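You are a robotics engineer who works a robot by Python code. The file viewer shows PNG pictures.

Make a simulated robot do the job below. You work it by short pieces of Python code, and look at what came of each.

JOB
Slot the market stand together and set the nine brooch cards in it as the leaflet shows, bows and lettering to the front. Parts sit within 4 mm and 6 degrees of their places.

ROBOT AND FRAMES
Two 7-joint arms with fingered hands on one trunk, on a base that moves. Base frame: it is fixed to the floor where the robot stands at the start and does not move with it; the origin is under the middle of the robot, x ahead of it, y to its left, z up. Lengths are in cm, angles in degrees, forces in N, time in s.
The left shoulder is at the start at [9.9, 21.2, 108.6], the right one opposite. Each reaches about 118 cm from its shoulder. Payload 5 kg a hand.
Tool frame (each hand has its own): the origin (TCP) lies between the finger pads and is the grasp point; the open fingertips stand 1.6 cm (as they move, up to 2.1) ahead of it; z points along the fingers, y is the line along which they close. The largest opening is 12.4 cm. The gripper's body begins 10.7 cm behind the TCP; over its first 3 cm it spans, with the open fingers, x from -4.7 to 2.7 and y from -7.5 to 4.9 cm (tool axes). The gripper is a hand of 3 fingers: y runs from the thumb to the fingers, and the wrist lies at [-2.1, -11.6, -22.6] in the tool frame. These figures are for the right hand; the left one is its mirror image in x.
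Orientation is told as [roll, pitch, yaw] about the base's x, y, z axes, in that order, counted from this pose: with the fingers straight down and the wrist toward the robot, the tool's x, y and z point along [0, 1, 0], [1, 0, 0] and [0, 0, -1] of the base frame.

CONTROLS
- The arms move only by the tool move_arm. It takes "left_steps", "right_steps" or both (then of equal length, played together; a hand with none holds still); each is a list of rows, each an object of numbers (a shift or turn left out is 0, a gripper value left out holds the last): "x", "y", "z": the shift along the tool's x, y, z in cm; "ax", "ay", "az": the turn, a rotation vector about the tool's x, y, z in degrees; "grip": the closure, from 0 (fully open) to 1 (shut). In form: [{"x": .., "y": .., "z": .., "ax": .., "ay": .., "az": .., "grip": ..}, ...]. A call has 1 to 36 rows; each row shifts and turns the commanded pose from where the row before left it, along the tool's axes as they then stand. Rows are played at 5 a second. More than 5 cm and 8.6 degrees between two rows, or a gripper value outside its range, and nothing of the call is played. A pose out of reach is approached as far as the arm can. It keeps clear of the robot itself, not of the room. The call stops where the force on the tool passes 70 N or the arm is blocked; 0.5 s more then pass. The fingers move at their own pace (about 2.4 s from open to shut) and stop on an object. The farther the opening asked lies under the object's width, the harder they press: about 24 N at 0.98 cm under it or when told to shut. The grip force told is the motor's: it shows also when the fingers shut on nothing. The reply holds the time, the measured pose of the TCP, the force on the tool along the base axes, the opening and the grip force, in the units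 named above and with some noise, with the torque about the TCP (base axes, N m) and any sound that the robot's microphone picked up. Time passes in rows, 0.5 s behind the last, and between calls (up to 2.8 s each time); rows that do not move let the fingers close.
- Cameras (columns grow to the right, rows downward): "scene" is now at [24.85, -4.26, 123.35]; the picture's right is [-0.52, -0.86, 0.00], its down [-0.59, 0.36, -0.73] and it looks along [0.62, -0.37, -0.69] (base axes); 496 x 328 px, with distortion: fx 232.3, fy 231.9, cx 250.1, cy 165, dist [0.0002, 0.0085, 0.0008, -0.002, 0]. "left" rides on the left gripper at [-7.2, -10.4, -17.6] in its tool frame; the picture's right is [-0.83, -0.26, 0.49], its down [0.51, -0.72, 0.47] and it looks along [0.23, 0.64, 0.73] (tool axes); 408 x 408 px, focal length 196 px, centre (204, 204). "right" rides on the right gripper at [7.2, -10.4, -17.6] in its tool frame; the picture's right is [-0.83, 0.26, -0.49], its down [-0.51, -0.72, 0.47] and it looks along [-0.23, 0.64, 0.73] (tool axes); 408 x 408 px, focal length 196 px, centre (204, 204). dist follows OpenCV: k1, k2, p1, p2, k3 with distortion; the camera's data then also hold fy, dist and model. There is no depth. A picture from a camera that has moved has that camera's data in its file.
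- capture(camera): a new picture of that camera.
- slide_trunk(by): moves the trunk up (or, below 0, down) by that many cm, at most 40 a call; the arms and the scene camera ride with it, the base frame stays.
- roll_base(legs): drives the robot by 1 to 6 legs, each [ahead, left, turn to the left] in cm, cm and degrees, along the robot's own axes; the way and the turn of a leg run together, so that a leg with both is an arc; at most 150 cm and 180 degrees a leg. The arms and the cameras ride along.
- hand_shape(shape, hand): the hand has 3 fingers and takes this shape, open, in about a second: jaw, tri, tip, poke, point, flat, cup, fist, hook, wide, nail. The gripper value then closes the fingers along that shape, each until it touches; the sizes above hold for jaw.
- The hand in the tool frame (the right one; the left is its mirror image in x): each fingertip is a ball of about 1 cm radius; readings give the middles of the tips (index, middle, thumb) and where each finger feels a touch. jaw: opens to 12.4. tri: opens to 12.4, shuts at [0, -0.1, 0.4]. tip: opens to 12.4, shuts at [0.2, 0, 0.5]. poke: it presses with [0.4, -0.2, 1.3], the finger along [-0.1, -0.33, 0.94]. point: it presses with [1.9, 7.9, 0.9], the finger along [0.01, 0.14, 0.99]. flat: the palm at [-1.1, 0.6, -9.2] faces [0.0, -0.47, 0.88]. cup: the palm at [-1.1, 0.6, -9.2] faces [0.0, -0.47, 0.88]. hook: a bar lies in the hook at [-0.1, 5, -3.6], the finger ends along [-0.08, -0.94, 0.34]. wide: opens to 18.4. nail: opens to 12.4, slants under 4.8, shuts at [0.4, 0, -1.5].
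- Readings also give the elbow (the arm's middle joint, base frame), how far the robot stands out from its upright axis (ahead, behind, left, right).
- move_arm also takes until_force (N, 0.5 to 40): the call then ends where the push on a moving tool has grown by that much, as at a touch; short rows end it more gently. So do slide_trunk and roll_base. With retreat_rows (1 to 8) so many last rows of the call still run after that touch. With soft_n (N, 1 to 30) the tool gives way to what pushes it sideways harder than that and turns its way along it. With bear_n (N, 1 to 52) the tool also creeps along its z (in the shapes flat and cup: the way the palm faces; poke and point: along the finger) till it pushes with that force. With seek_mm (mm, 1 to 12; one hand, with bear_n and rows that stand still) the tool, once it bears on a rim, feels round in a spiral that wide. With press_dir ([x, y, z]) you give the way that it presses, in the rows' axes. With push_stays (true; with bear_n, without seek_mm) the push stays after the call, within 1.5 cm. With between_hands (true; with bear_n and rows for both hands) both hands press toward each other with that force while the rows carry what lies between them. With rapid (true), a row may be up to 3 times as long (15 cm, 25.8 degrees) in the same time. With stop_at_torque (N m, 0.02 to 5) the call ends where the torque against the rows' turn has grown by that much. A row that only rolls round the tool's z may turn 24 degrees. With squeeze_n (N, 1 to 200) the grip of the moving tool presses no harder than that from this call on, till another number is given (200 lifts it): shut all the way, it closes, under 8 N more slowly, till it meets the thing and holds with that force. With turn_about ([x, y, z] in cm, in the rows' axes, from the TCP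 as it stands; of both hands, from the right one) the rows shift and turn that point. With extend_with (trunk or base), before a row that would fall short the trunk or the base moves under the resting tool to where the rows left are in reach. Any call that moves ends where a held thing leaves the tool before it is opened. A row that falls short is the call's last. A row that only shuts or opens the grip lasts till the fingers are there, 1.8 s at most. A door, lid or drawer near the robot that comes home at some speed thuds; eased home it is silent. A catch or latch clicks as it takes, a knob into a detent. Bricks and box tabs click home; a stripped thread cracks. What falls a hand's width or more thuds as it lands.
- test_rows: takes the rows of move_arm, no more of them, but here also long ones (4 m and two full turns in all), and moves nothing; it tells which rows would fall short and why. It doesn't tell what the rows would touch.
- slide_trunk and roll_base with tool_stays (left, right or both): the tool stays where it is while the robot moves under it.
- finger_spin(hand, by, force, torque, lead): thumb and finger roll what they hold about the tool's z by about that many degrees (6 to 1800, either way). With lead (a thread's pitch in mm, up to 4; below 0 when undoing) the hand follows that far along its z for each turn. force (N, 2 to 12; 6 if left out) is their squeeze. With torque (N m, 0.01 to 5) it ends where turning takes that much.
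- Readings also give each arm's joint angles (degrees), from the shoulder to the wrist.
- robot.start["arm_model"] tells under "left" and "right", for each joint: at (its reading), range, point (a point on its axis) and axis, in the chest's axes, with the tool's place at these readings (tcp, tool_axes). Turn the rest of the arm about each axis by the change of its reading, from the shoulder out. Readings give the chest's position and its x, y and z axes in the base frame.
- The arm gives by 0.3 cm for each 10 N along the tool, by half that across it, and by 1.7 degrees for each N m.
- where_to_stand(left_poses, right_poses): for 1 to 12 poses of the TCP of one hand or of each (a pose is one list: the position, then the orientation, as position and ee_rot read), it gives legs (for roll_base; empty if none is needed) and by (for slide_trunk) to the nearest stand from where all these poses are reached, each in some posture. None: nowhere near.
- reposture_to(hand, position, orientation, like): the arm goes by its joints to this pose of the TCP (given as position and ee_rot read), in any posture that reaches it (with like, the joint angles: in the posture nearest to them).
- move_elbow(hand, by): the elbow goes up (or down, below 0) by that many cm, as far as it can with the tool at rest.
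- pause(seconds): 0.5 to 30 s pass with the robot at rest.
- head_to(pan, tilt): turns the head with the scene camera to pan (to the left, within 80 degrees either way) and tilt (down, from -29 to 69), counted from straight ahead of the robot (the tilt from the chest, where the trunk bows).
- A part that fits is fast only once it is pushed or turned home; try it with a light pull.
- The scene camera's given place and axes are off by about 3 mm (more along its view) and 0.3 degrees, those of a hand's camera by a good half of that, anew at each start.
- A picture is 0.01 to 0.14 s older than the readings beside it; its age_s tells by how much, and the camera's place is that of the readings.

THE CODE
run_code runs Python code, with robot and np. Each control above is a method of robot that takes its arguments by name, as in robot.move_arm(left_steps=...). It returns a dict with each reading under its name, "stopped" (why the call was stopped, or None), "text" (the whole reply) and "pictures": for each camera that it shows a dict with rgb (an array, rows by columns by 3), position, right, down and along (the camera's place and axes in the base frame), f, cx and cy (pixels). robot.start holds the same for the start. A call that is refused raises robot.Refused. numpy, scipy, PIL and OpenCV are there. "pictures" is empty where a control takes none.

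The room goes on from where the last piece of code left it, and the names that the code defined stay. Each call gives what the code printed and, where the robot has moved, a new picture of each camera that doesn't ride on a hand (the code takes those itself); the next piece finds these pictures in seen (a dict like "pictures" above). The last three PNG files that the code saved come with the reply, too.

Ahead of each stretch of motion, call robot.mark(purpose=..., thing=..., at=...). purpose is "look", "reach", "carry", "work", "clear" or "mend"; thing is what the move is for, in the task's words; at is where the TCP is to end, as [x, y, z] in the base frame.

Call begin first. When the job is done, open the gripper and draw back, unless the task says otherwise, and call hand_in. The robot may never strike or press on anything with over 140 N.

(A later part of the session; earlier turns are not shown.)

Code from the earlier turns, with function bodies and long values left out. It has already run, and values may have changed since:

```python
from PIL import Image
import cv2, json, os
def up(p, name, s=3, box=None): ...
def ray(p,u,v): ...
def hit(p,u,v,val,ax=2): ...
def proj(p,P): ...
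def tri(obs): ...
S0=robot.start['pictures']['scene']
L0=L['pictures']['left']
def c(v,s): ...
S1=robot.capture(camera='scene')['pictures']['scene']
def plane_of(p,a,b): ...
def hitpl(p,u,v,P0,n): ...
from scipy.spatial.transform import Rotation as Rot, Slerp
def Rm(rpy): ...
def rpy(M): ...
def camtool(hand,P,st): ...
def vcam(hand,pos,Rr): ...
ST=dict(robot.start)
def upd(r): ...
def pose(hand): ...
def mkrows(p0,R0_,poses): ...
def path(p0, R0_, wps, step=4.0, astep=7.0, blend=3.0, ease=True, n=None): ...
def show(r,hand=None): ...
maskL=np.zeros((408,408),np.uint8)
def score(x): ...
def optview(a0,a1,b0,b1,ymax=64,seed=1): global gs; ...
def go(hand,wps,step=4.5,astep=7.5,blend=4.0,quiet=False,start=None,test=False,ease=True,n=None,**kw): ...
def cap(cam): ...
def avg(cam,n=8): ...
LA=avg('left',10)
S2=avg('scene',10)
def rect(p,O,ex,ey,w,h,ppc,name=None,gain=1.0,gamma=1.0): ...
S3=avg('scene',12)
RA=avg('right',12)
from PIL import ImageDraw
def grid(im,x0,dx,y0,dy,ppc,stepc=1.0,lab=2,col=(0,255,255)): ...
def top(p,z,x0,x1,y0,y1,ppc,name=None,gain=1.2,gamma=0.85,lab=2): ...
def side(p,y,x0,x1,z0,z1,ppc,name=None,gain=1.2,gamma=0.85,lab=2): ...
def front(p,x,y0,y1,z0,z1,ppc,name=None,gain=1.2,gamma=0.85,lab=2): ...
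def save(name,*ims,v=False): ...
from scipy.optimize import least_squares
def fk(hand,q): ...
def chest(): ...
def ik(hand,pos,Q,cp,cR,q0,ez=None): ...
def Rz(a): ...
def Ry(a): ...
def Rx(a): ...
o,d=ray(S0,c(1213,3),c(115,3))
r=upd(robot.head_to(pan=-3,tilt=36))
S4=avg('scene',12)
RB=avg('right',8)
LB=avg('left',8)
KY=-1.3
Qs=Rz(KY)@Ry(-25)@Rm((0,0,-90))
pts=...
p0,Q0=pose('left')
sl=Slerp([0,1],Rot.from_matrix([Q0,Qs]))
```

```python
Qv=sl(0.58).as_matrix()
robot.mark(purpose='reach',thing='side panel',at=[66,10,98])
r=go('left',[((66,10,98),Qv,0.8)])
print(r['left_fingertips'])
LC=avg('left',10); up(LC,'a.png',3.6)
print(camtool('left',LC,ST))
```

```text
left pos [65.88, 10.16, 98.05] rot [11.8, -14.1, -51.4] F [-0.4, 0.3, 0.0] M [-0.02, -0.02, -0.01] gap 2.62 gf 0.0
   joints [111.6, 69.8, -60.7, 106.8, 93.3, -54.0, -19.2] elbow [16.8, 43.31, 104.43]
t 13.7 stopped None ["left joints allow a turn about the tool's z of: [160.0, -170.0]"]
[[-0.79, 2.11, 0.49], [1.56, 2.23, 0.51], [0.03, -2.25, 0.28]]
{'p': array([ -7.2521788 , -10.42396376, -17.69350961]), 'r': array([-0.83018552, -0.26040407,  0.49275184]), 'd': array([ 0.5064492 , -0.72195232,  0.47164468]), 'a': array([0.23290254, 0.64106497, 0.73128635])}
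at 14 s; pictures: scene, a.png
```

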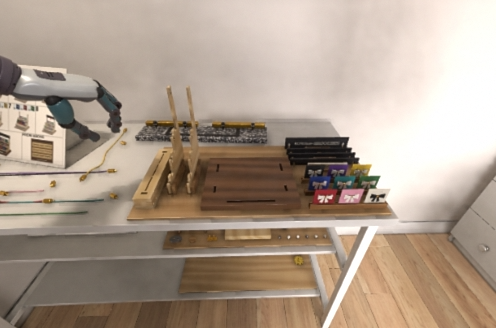

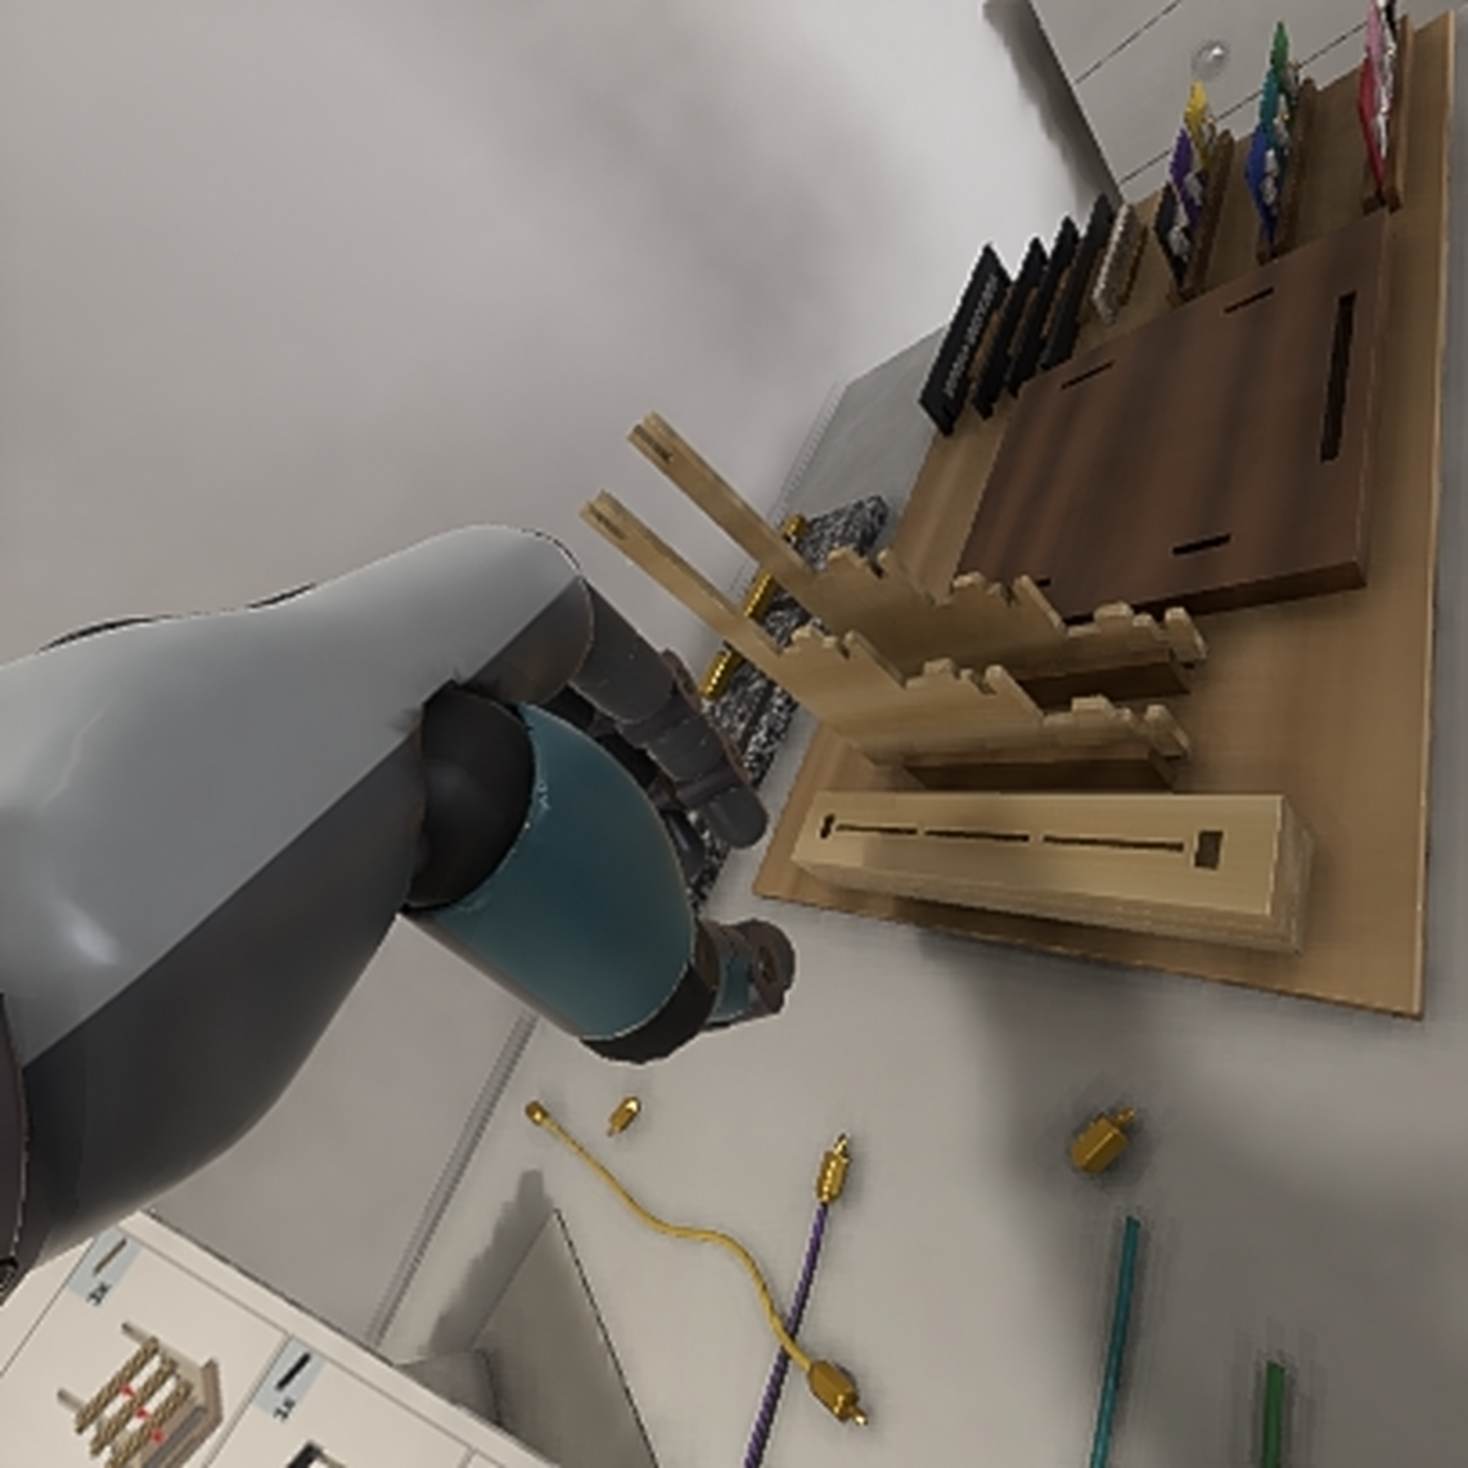

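```python
KC=np.array([65.5,-24.5,0]); KY=-1.3
def K2B(p): return KC+(Rz(KY)@(np.array(p,float)-KC).T).T
def B2K(p): return KC+(Rz(-KY)@(np.array(p,float)-KC).T).T
def kit(p):
    q=dict(p); q['position']=B2K(p['position'])
    for k in ('right','down','along'): q[k]=Rz(-KY)@np.array(p[k])
    return q
def blob(p,z,xc,yc,hx,hy,ppc=40):
    im=rect(p,(xc+hx,yc+hy,z),(0,-1,0),(-1,0,0),2*hy,2*hx,ppc).astype(float).mean(2)
    bg=np.median(np.r_[im[:3].ravel(),im[-3:].ravel(),im[:,:3].ravel(),im[:,-3:].ravel()]); lo=np.percentile(im,2)
    w=np.clip((bg-im)/(bg-lo)-0.35,0,0.3)/0.3
    n,lab=cv2.connectedComponents((w>0).astype(np.uint8)); k=np.argmax([ (w*(lab==i)).sum() for i in range(1,n)])+1; w=w*(lab==k)
    I,J=np.mgrid[:im.shape[0],:im.shape[1]]; X=xc+hx-(I+.5)/ppc; Y=yc+hy-(J+.5)/ppc; W=w.sum()
    mx,my=(w*X).sum()/W,(w*Y).sum()/W
    return np.array([mx,my,np.sqrt(12*(w*(X-mx)**2).sum()/W),np.sqrt(12*(w*(Y-my)**2).sum()/W)])
views=dict(S0=S0,S3=S3,S4=S4,L0=L0,LC=LC,RA=RA)
for nm,(xc,yc,hx,hy) in dict(LF=(60.9,-15,2,1),LB=(70.5,-15,2.6,1),RF=(60.9,-34,2,1),RB=(70.5,-34,2.6,1),strip=(56.25,-24.5,0.8,7)).items():
    for k,p in views.items():
        if k=='L0' and nm[0]!='L': continue
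        if k=='LC' and nm=='LB': continue
        print(nm,k,blob(kit(p),82.45,xc,yc,hx,hy).round(2))
side(kit(LC),-3.3,57,81,79,107,48,'a.png',1.5)
save('b.png',top(kit(LC),82.9,55,83,-2,7,45,None,1.3),top(kit(S3),82.9,55,83,-2,7,45,None,1.0),top(kit(S4),82.9,55,83,-2,7,45,None,1.0))
```

```text
LF S0 [ 60.97 -15.09   2.35   0.63]
LF S3 [ 60.96 -15.1    2.27   0.68]
LF S4 [ 61.03 -15.06   2.3    0.62]
LF L0 [ 60.72 -15.1    2.44   0.61]
LF LC [ 61.17 -15.56   2.39   0.58]
LF RA [ 60.92 -15.21   2.11   0.67]
LB S0 [ 70.61 -15.1    3.56   0.59]
LB S3 [ 70.57 -15.08   3.61   0.59]
LB S4 [ 70.59 -15.03   3.79   0.62]
LB L0 [ 70.34 -15.07   3.75   0.61]
LB RA [ 70.55 -15.16   3.65   0.6 ]
RF S0 [ 60.82 -34.09   2.21   0.64]
RF S3 [ 60.72 -34.08   2.1    0.65]
RF S4 [ 60.89 -34.05   2.32   0.66]
RF LC [ 61.09 -34.8    2.36   0.42]
RF RA [ 60.87 -34.2    2.17   0.65]
RB S0 [ 70.37 -34.11   3.11   0.67]
RB S3 [ 70.44 -34.06   3.16   0.66]
RB S4 [ 70.44 -34.01   3.44   0.68]
RB LC [ 70.95 -34.82   3.36   0.39]
RB RA [ 70.58 -34.15   3.07   0.68]
strip S0 [ 56.27 -24.59   0.61  12.14]
strip S3 [ 56.27 -24.61   0.59  11.76]
strip S4 [ 56.3  -24.57   0.64  11.79]
strip LC [ 56.41 -25.21   0.66  12.16]
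strip RA [ 56.34 -24.58   0.61  11.78]
at 14 s; pictures: a.png, b.png
```

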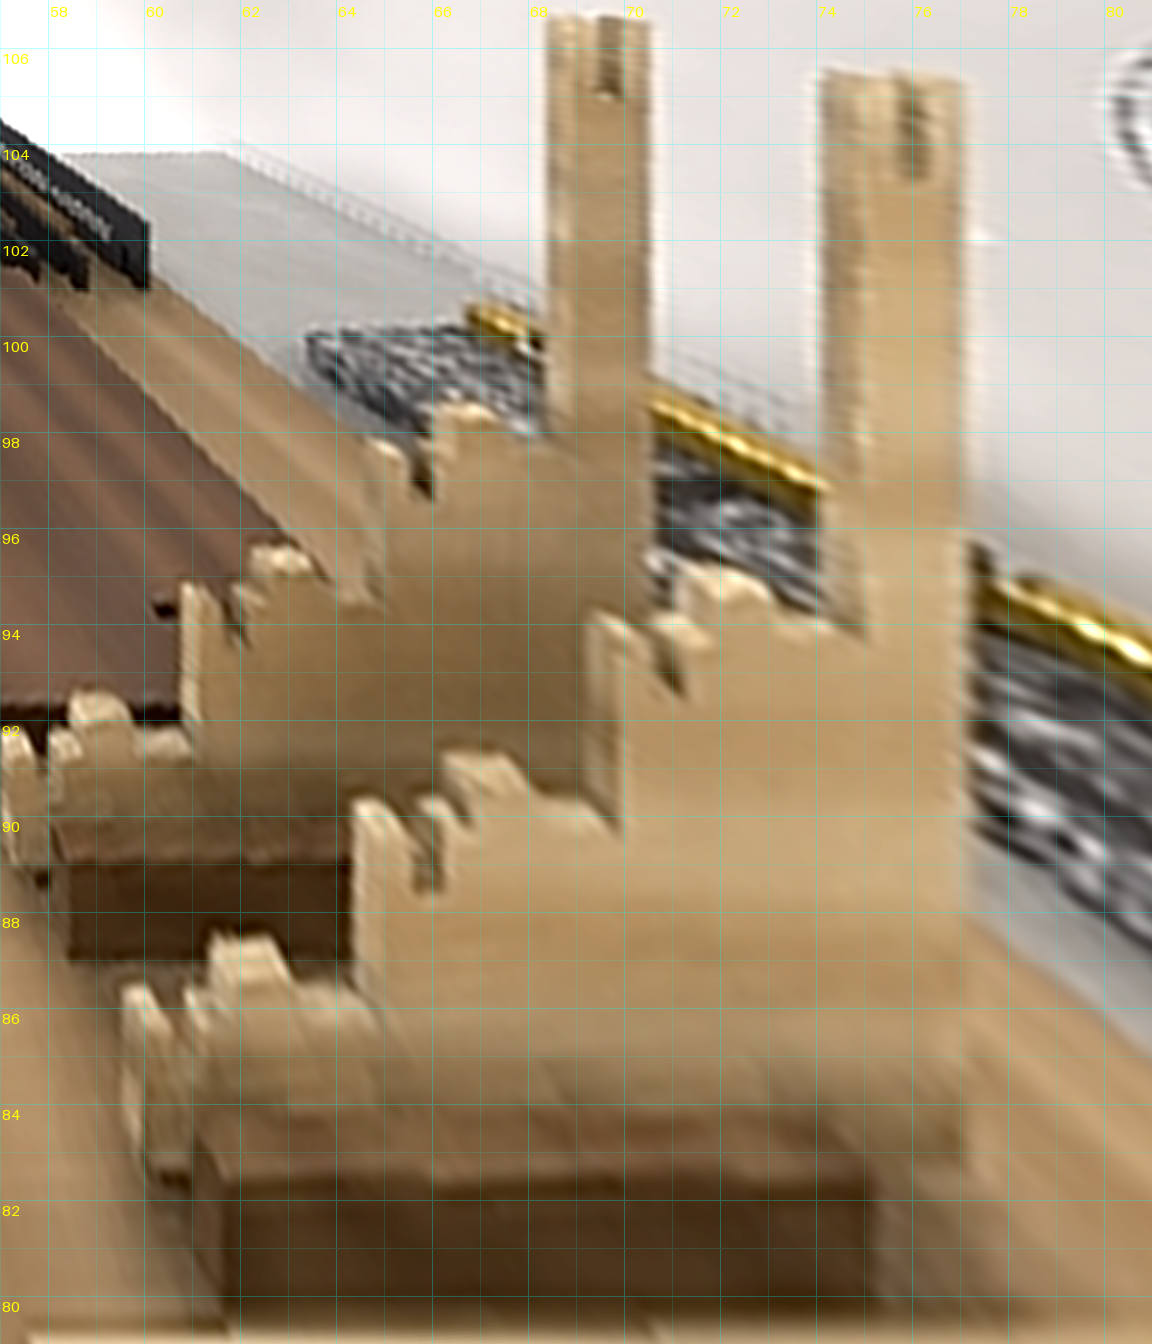

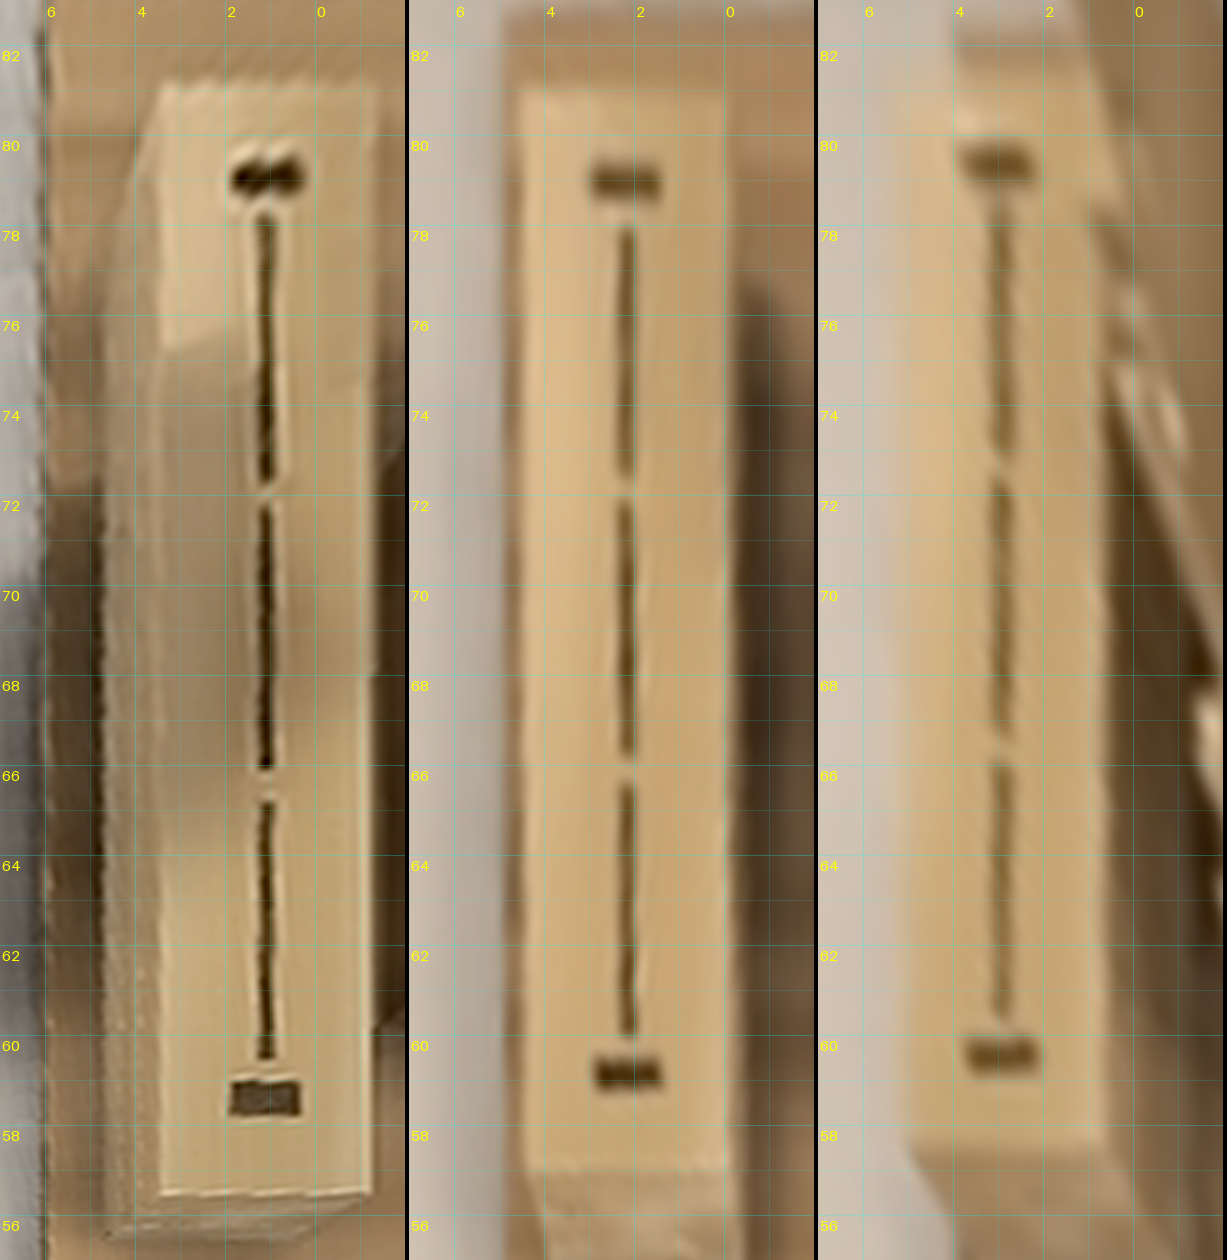

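```python
def attach(p,hand,pos,rot): p['hand']=hand; p['tp']=np.array(pos,float); p['tR']=Rm(rot); return p
attach(L0,'left',[71.91,-6.21,108.72],[-0.1,0,0.2]); attach(LA,'left',[72.42,56.21,91.6],[-14.8,-12.8,7.9]); attach(LB,'left',[60.2,34.55,91.71],[-14.8,-12.8,8.1]); attach(LC,'left',ST['left_position'],ST['left_ee_rot'])
attach(RA,'right',[43.46,-53.99,113.4],[0.1,0,-0.1]); attach(RB,'right',[31.34,-75.72,113.23],[0.1,0,0])
for p in (S0,S1,S2,S3,S4): p['hand']='scene'
for k,p in dict(L0=L0,LA=LA,LB=LB,LC=LC,RA=RA,RB=RB).items():
    print(k,(p['tR'].T@(p['position']-p['tp'])).round(2),(p['tR'].T@p['along']).round(4),(p['tR'].T@p['right']).round(4))
def avg(cam,n=8):
    ps=[cap(cam) for _ in range(n)]; p=dict(ps[-1]); p['rgb']=np.mean([q['rgb'].astype(float) for q in ps],0).round().astype(np.uint8); p['hand']=cam
    for k in ('position','right','down','along'): p[k]=np.mean([q[k] for q in ps],0)
    if cam!='scene': attach(p,cam,ST[cam+'_position'],ST[cam+'_ee_rot'])
    return p
OBS=[]  # (view, point name, u, v)
def addblob(p,name,z,xc,yc,hx,hy):
    b=blob(kit(p),z,xc,yc,hx,hy); uv=proj(kit(p),(b[0],b[1],z))[0]; OBS.append((p,name,uv[0],uv[1])); return b
views['RB']=RB
for nm,(xc,yc,hx,hy) in dict(LF=(60.9,-15,2,1.2),LB=(70.5,-15,2.6,1),RF=(60.9,-34.2,2,1.4),RB=(70.5,-34.2,2.6,1.4),strip=(56.25,-24.7,0.8,7.2)).items():
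    for k,p in views.items():
        if k=='L0' and nm[0]!='L': continue
        if k=='LC' and nm=='LB': continue
        if k=='RB' and nm in('LF','strip'): continue
        addblob(p,nm,82.55,xc,yc,hx,hy)
def addpix(p,name,z,x,y): uv=proj(kit(p),(x,y,z))[0]; OBS.append((p,name,uv[0],uv[1]))
for p in (LC,S3,S4,S0,S2,L0):
    for nm,xc in (('M1',58.7),('M2',77.7)):
        try: print(nm,addblob(p,nm,84.3,xc,2.1,0.75,1.5).round(2))
        except Exception as e: print('fail',e)
def corr(p,x):
    Rc=np.array([p['right'],p['down'],p['along']]).T; q=dict(p)
    q['position']=np.array(p['position'])+Rc@x[:3]; Rn=Rc@Rot.from_rotvec(np.radians(x[3:])).as_matrix()
    q['right'],q['down'],q['along']=Rn.T; return q
def BA(OBS,verbose=True):
    names=sorted({o[1] for o in OBS}); X0=[tri([(kit(p),u,v) for p,n,u,v in OBS if n==nm])[0] for nm in names]
    cams=['scene','left','right']; sig={'scene':np.array([.25,.25,.4,.25,.25,.25]),'left':np.array([.15,.15,.22,.14,.14,.14]),'right':np.array([.15,.15,.22,.14,.14,.14])}
    vs=list({id(o[0]):o[0] for o in OBS}.values()); vi={id(v):i for i,v in enumerate(vs)}
    sv=np.array([.05,.05,.05,.05,.05,.05])
    def un(x): return x[:18].reshape(3,6), x[18:18+6*len(vs)].reshape(-1,6), x[18+6*len(vs):].reshape(-1,3)
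    def f(x):
        C,V,X=un(x); cv=[kit(corr(v,C[cams.index(v['hand'])]+V[i])) for i,v in enumerate(vs)]
        r=[(proj(cv[vi[id(p)]],X[names.index(n)])[0]-(u,v))/0.25 for p,n,u,v in OBS]
        return np.r_[np.ravel(r),np.ravel([C[i]/sig[c_] for i,c_ in enumerate(cams)]),np.ravel(V/sv)]
    s=least_squares(f,np.r_[np.zeros(18+6*len(vs)),np.ravel(X0)],loss='soft_l1'); C,V,X=un(s.x)
    rr=s.fun[:2*len(OBS)].reshape(-1,2)*0.25
    if verbose:
        print('rms px',rr.std().round(2),'worst',[(OBS[i][1],OBS[i][0]['hand'],rr[i].round(1).tolist()) for i in np.argsort(-np.abs(rr).max(1))[:4]])
        print(C.round(2))
        for n,x_ in zip(names,X): print(n,x_.round(2))
    return dict(zip(cams,C)),dict(zip(names,X)),{id(v):V[i] for i,v in enumerate(vs)}
MC,PT,VC=BA(OBS)
```

```text
L0 [ -7.3  -10.63 -17.62] [0.2311 0.6398 0.7329] [-0.8292 -0.2644  0.4924]
LA [ -7.25 -10.44 -17.8 ] [0.2304 0.6413 0.732 ] [-0.8318 -0.2606  0.49  ]
LB [ -7.14 -10.59 -17.76] [0.2311 0.6403 0.7326] [-0.8302 -0.2628  0.4916]
LC [ -7.25 -10.42 -17.69] [0.2329 0.6411 0.7313] [-0.8302 -0.2604  0.4928]
RA [  7.24 -10.5  -17.58] [-0.2318  0.642   0.7309] [-0.8287  0.2634 -0.494 ]
RB [  7.29 -10.35 -17.61] [-0.2314  0.643   0.7301] [-0.828   0.2637 -0.4947]
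M1 [58.18  1.74  0.46  1.45]
M2 [77.48  1.67  0.65  1.44]
M1 [58.1   1.93  0.32  1.39]
M2 [77.18  1.95  0.48  1.42]
M1 [58.14  2.01  0.41  1.49]
M2 [77.22  2.07  0.55  1.32]
M1 [58.11  1.88  0.34  1.38]
M2 [77.16  1.89  0.44  1.42]
M1 [58.07  1.92  0.26  1.4 ]
M2 [77.06  1.88  0.24  1.41]
M1 [58.96  2.05  1.    0.3 ]
M2 [77.05  2.1   0.22  1.35]
rms px 1.28 worst [('LB', 'right', [9.6, -0.0]), ('M1', 'left', [2.2, 6.1]), ('M1', 'left', [-1.1, 0.2]), ('LB', 'right', [-0.6, -0.1])]
[[-0.02 -0.03 -0.11  0.13  0.08 -0.09]
 [ 0.05  0.03  0.06  0.03  0.1   0.02]
 [ 0.02 -0.03 -0.23  0.04 -0.02  0.07]]
LB [ 70.21 -15.12  82.96]
LF [ 60.79 -15.14  82.8 ]
M1 [58.17  1.86 84.38]
M2 [76.88  1.83 84.67]
RB [ 70.38 -34.1   82.77]
RF [ 60.76 -34.14  82.76]
strip [ 56.16 -24.58  82.82]
at 14 s; pictures: none, as the robot has not moved
```

```python
def cc(p): return kit(corr(p,MC[p['hand']]))
def addb(p,name,P,hx,hy,add=True):
    q=cc(p); b=blob(q,P[2],P[0],P[1],hx,hy); b=blob(q,P[2],b[0],b[1],hx,hy); uv=proj(q,(b[0],b[1],P[2]))[0]
    if add: OBS.append((p,name,uv[0],uv[1]))
    return b
OBS=[]
G=dict(LF=((60.8,-15.1,82.8),2,1.0),LB=((70.3,-15.1,82.8),2.6,1),RF=((60.8,-34.1,82.8),2,1.2),RB=((70.3,-34.1,82.8),2.6,1.2),strip=((56.2,-24.6,82.8),0.8,7.0),M1=((58.1,1.9,84.4),0.7,1.4),M2=((77.1,1.9,84.4),0.7,1.4))
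use=dict(S0='LF LB RF RB strip M1 M2',S3='LF LB RF RB strip M1 M2',S4='LF LB RF RB strip M1 M2',S2='M1 M2',L0='LF LB M1 M2',LC='LF RF RB strip M1 M2',LB='M2',RA='LF LB RF RB strip',RB='RF RB')
VW=dict(S0=S0,S2=S2,S3=S3,S4=S4,L0=L0,LB=LB,LC=LC,RA=RA,RB=RB)
for k,s in use.items():
    for nm in s.split():
        if (k,nm)==('L0','M1'): 
            print(hit(cc(L0),c(638,2.5),c(963,2.5),84.4)); continue
        b=addb(VW[k],nm,*G[nm]); print(k,nm,b.round(2),end=' | ')
    print()
MC,PT,VC=BA(OBS)
```

```text
S0 LF [ 60.79 -15.11   2.34   0.63] | S0 LB [ 70.41 -15.13   3.54   0.59] | S0 RF [ 60.7  -34.06   2.21   0.64] | S0 RB [ 70.23 -34.09   3.11   0.67] | S0 strip [ 56.14 -24.59   0.61  12.11] | S0 M1 [57.96  1.82  0.63  1.39] | S0 M2 [77.06  1.83  0.69  1.36] | 
S3 LF [ 60.81 -15.12   2.27   0.68] | S3 LB [ 70.39 -15.11   3.6    0.59] | S3 RF [ 60.62 -34.06   2.11   0.66] | S3 RB [ 70.32 -34.04   3.16   0.66] | S3 strip [ 56.16 -24.6    0.59  11.73] | S3 M1 [57.96  1.87  0.62  1.38] | S3 M2 [77.13  1.88  0.69  1.41] | 
S4 LF [ 60.85 -15.17   2.3    0.62] | S4 LB [ 70.4  -15.13   3.8    0.62] | S4 RF [ 60.76 -34.09   2.33   0.66] | S4 RB [ 70.31 -34.05   3.44   0.68] | S4 strip [ 56.15 -24.64   0.63  11.74] | S4 M1 [58.05  1.97  0.69  1.45] | S4 M2 [77.22  2.02  0.81  1.26] | 
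S2 M1 [57.99  1.87  0.62  1.41] | S2 M2 [77.01  1.88  0.68  1.44] | 
L0 LF [ 60.7  -15.14   2.41   0.61] | L0 LB [ 70.22 -15.13   3.71   0.6 ] | [57.64563578  1.85736289 84.4       ]
L0 M2 [76.76  1.95  0.63  1.39] | 
LC LF [ 60.9  -15.12   2.35   0.58] | LC RF [ 60.8  -34.15   2.35   0.6 ] | LC RB [ 70.51 -34.2    3.31   0.63] | LC strip [ 56.21 -24.62   0.64  11.96] | LC M1 [57.94  1.81  0.71  1.46] | LC M2 [77.21  1.72  0.66  1.44] | 
LB M2 [76.95  1.66  0.6   1.41] | 
RA LF [ 60.79 -15.18   2.1    0.67] | RA LB [ 70.4  -15.12   3.65   0.6 ] | RA RF [ 60.72 -34.13   2.18   0.66] | RA RB [ 70.4  -34.08   3.05   0.67] | RA strip [ 56.2  -24.52   0.6   11.75] | 
RB RF [ 60.77 -34.23   2.2    0.67] | RB RB [ 70.31 -34.15   2.85   0.7 ] | 
rms px 0.09 worst [('RB', 'scene', [-0.2, -0.1]), ('strip', 'right', [0.0, 0.2]), ('LF', 'right', [0.1, -0.2]), ('RF', 'scene', [-0.1, -0.2])]
[[-0.05 -0.06 -0.19  0.12  0.17 -0.1 ]
 [ 0.09 -0.06  0.11  0.05  0.15  0.03]
 [ 0.03  0.   -0.17  0.06 -0.04  0.04]]
LB [ 70.35 -15.2   82.84]
LF [ 60.82 -15.21  82.78]
M1 [57.82  1.79 84.59]
M2 [76.79  1.77 84.65]
RB [ 70.32 -34.15  82.82]
RF [ 60.72 -34.2   82.79]
strip [ 56.13 -24.65  82.83]
at 14 s; pictures: none, as the robot has not moved
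```

```python
def rs(p,y,x0,x1,z0,z1,ppc,gain=1.4): return side(cc(p),y,x0,x1,z0,z1,ppc,None,gain,1.0,lab=1)
save('a.png',rs(LC,-3.45,58.5,79,80,96,75))
save('b.png',rs(LC,-8.45,58.5,79,80,96,75))
save('c.png',front(cc(S3),60,-11,-1,80,88,70,None,1.1,1,1),front(cc(S3),75,-11,-1,98,106,70,None,1.1,1,1),)
```

```text
at 14 s; pictures: a.png, b.png, c.png
```

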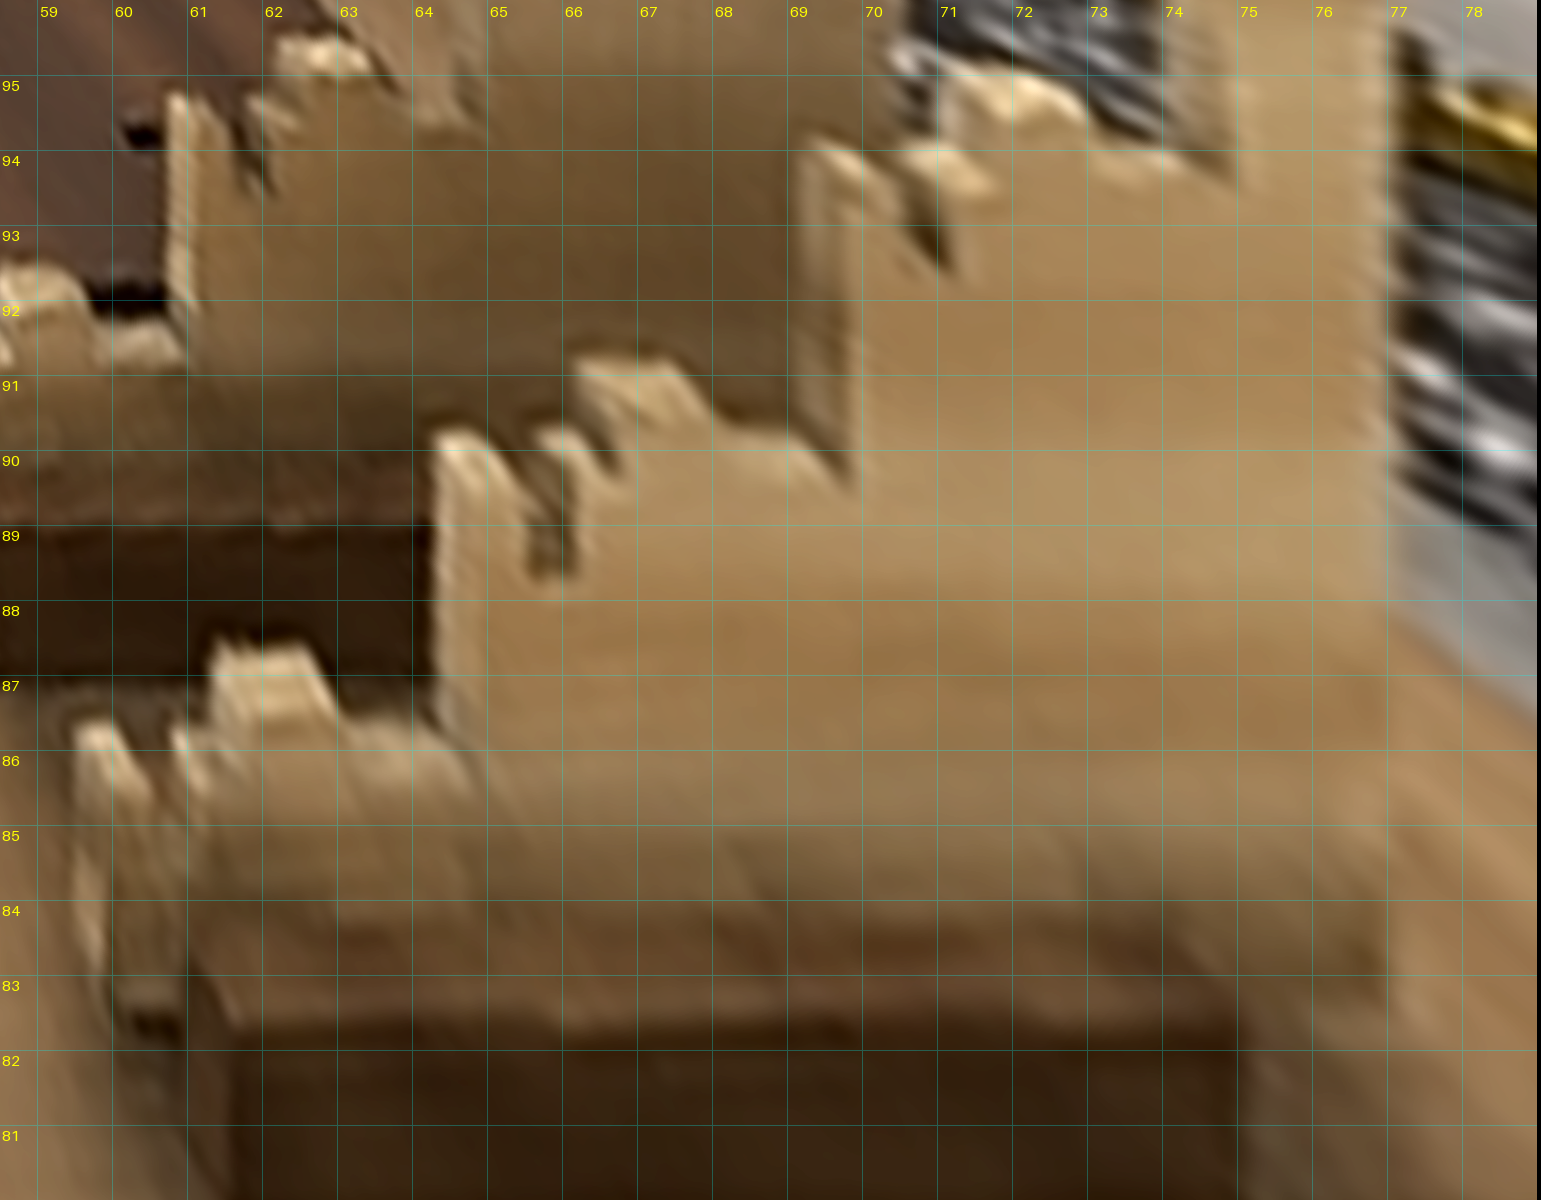

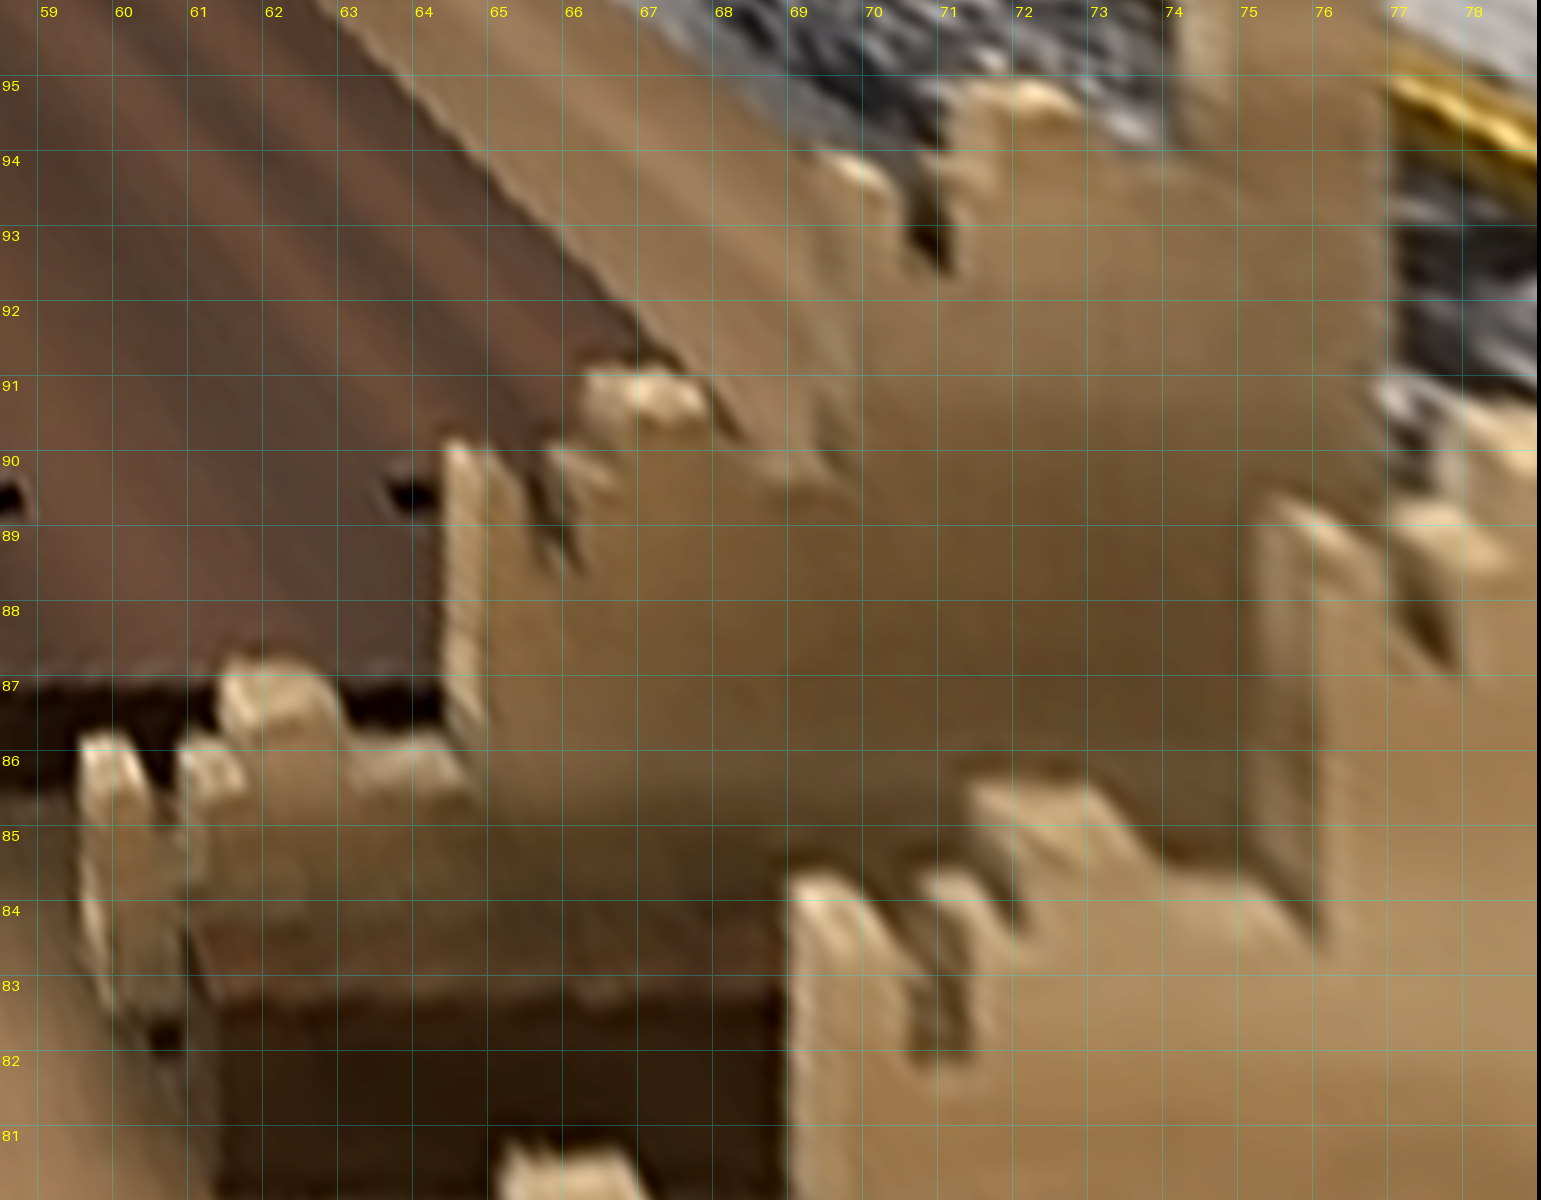

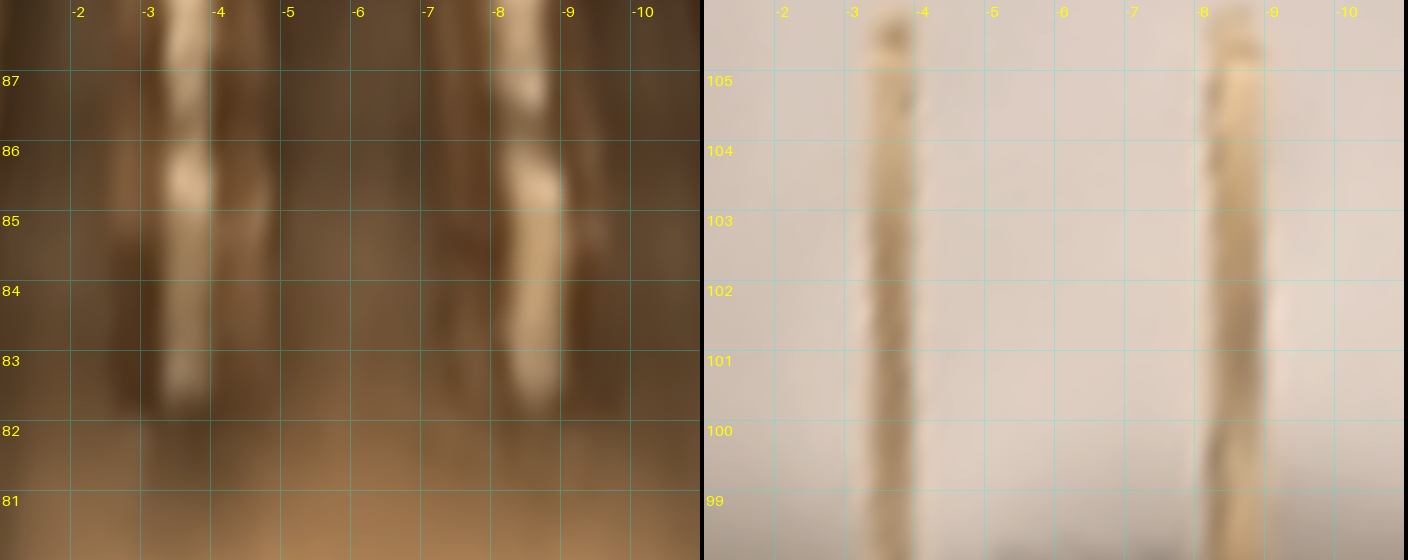

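```python
S5=avg('scene',10)
def toolview(p,tp,tR,x=0,ppc=40,y0=-16,y1=10,z0=-20,z1=4):
    im=rect(corr(p,MC[p['hand']]),tp+tR@np.array([x,y0,z0]),tR[:,1],tR[:,2],y1-y0,z1-z0,ppc,None,1.2,0.8); return grid(im,y0,1,z0,1,ppc)
tp,tR=pose('left'); print(tR.T@(S5['position']-tp))
a=toolview(S5,tp,tR,0,30); tp2,tR2=LA['tp'],LA['tR']; print(tR2.T@(S2['position']-tp2))
save('a.png',a,toolview(S2,tp2,tR2,0,30))
```

```text
[-53.58513434  -0.32486423 -38.51682153]
[-53.59527201 -45.39090254 -31.60364036]
at 14 s; pictures: a.png
```

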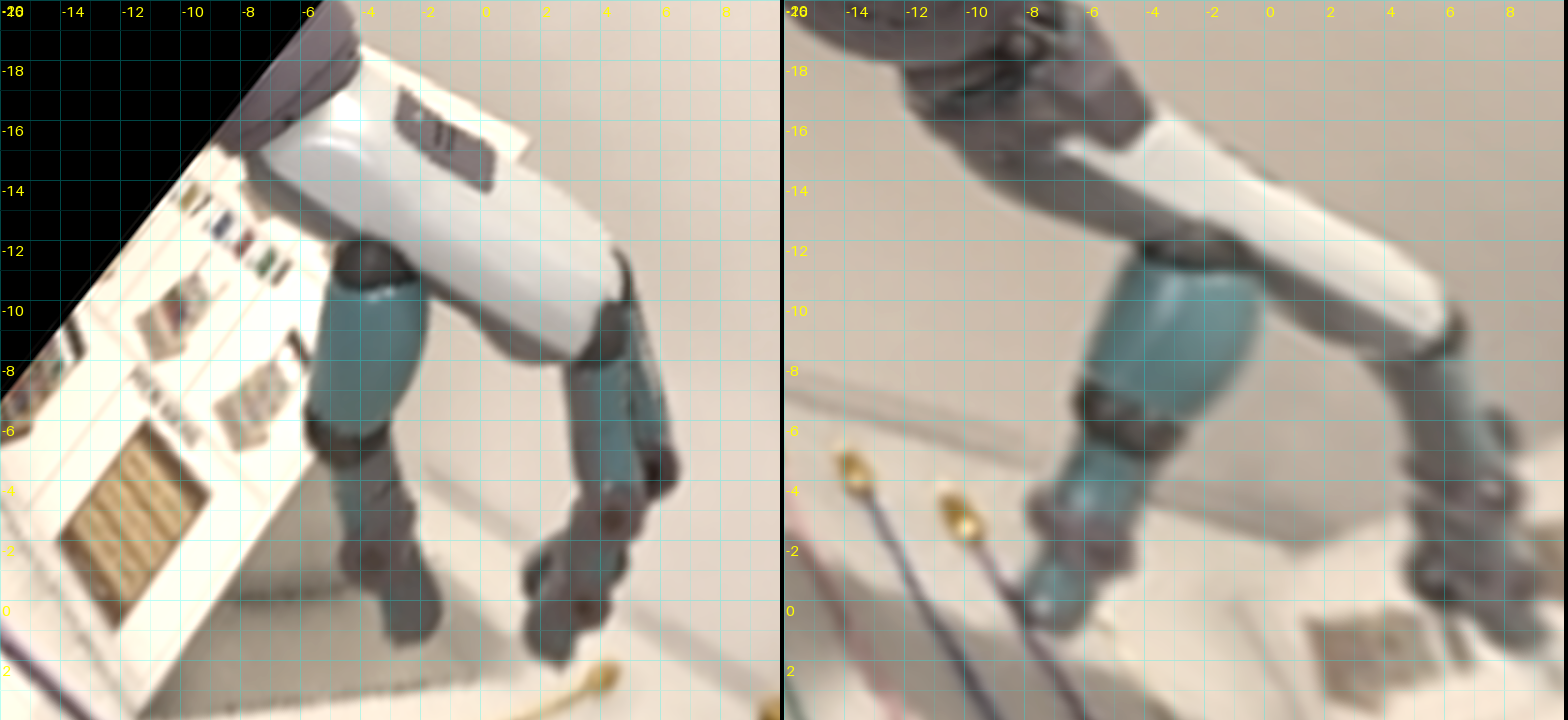

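```python
def KR(pitch=0,yaw=0,roll=0): return Rz(KY)@Rx(roll)@Ry(pitch)@Rm((0,0,yaw))
Qs=KR(-25,-90)
gS=np.array([72.3,-8.72,92.3]); zk=Rz(-KY)@Qs[:,2]
pre=gS-5.0*zk
robot.mark(purpose='reach',thing='side panel',at=K2B(pre).round(1).tolist())
r=go('left',[(K2B((68.5,-5,99.0)),Qs,0.87),(K2B(pre),Qs,0.87)],blend=3)
print(K2B(pre), r['left_fingertips'])
LD=avg('left',10); S6=avg('scene',10)
def overlay(p,segs=(),pts=(),name=None,s=4,box=None,gain=1.3,circ=()):
    im=p['rgb']; box=box or (0,0,im.shape[1],im.shape[0])
    I=Image.fromarray(np.clip(im[box[1]:box[3],box[0]:box[2]]*float(gain),0,255).astype(np.uint8)).resize((int((box[2]-box[0])*s),int((box[3]-box[1])*s)),Image.BICUBIC); d=ImageDraw.Draw(I)
    T=lambda P:[tuple(q) for q in (proj(p,P)-box[:2]+0.5)*s]
    for sg in segs:
        col=(0,255,0)
        if isinstance(sg,tuple) and len(sg)==2 and isinstance(sg[1],str): sg,col=sg
        d.line(T(np.array(sg)),fill=col,width=1)
    for P in pts:
        u,v=T([P])[0]; d.ellipse([u-2,v-2,u+2,v+2],outline=(255,0,0))
    for P,rad in circ:
        dv=np.array(P)-p['position']; dv/=np.linalg.norm(dv); e1=np.cross(dv,[0,0,1.]); e1/=np.linalg.norm(e1); e2=np.cross(dv,e1)
        d.line(T([P+rad*(np.cos(t)*e1+np.sin(t)*e2) for t in np.linspace(0,2*np.pi,40)]),fill=(255,0,255))
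    if name: I.save(name)
    return np.array(I)
def prof():
    P=[(0,0)]
    for k in range(3):
        x=5*k; z=3+4*k
        P+=[(x,z),(x+.7,z),(x+.7,z-1.25),(x+1.3,z-1.25),(x+1.3,z),(x+1.9,z),(x+1.9,z+.95),(x+3.1,z+.95),(x+3.1,z),(x+5,z)]
    P+=[(15,22.7),(15.7,22.7),(15.7,20.6),(16.3,20.6),(16.3,22.7),(17.05,22.7),(17.05,0),(14.05,0),(14.05,-1.5),(10.45,-1.5),(10.45,0),(3.85,0),(3.85,-1.5),(1.55,-1.5),(1.55,0),(0,0)]
    return np.array(P)
def sidepoly(o,dy): P=prof(); return np.c_[o[0]+P[:,0],np.full(len(P),o[1]+dy),o[2]+P[:,1]]
def tipsK(hand): tp,tR=pose(hand); return [B2K(tp+tR@np.array(t)) for t in ST[hand+'_fingertips']]
def rectK(xc,yc,z,lx,ly): return np.array([(xc-lx/2,yc-ly/2,z),(xc+lx/2,yc-ly/2,z),(xc+lx/2,yc+ly/2,z),(xc-lx/2,yc+ly/2,z),(xc-lx/2,yc-ly/2,z)])
slots=[rectK(*PT['LF'],2.4,.6),rectK(*PT['LB'],3.7,.6),rectK(*PT['RF'],2.4,.6),rectK(*PT['RB'],3.7,.6),rectK(*PT['strip'],.62,12)]
overlay(cc(LD),[sidepoly((59.85,-8.72,82.5),.25),sidepoly((59.85,-3.72,82.5),.25)]+slots,name='a.png',s=5,box=(130,100,408,408),circ=[(t,1.0) for t in tipsK('left')])
overlay(cc(S6),[sidepoly((59.85,-8.72,82.5),-.25),sidepoly((59.85,-3.72,82.5),-.25)],name='b.png',s=8,box=(130,70,260,210),gain=1,circ=[(t,1.0) for t in tipsK('left')]);
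```

```text
left pos [70.61, -8.86, 96.74] rot [24.8, 0.1, -91.3] F [0.4, 0.0, 0.0] M [0.0, -0.01, 0.01] gap 1.63 gf 0.2
   joints [116.3, 45.9, -64.2, 96.8, 95.2, -67.0, -51.7] elbow [32.96, 31.48, 103.92]
t 15.9 stopped None ["left joints allow a turn about the tool's z of: [140.0, -190.0]"]
[70.54370845 -8.83039509 96.83153894] [[-0.83, 1.67, 0.44], [1.5, 1.79, 0.58], [0.05, -1.92, 0.44]]
at 16 s; pictures: scene, a.png, b.png
```

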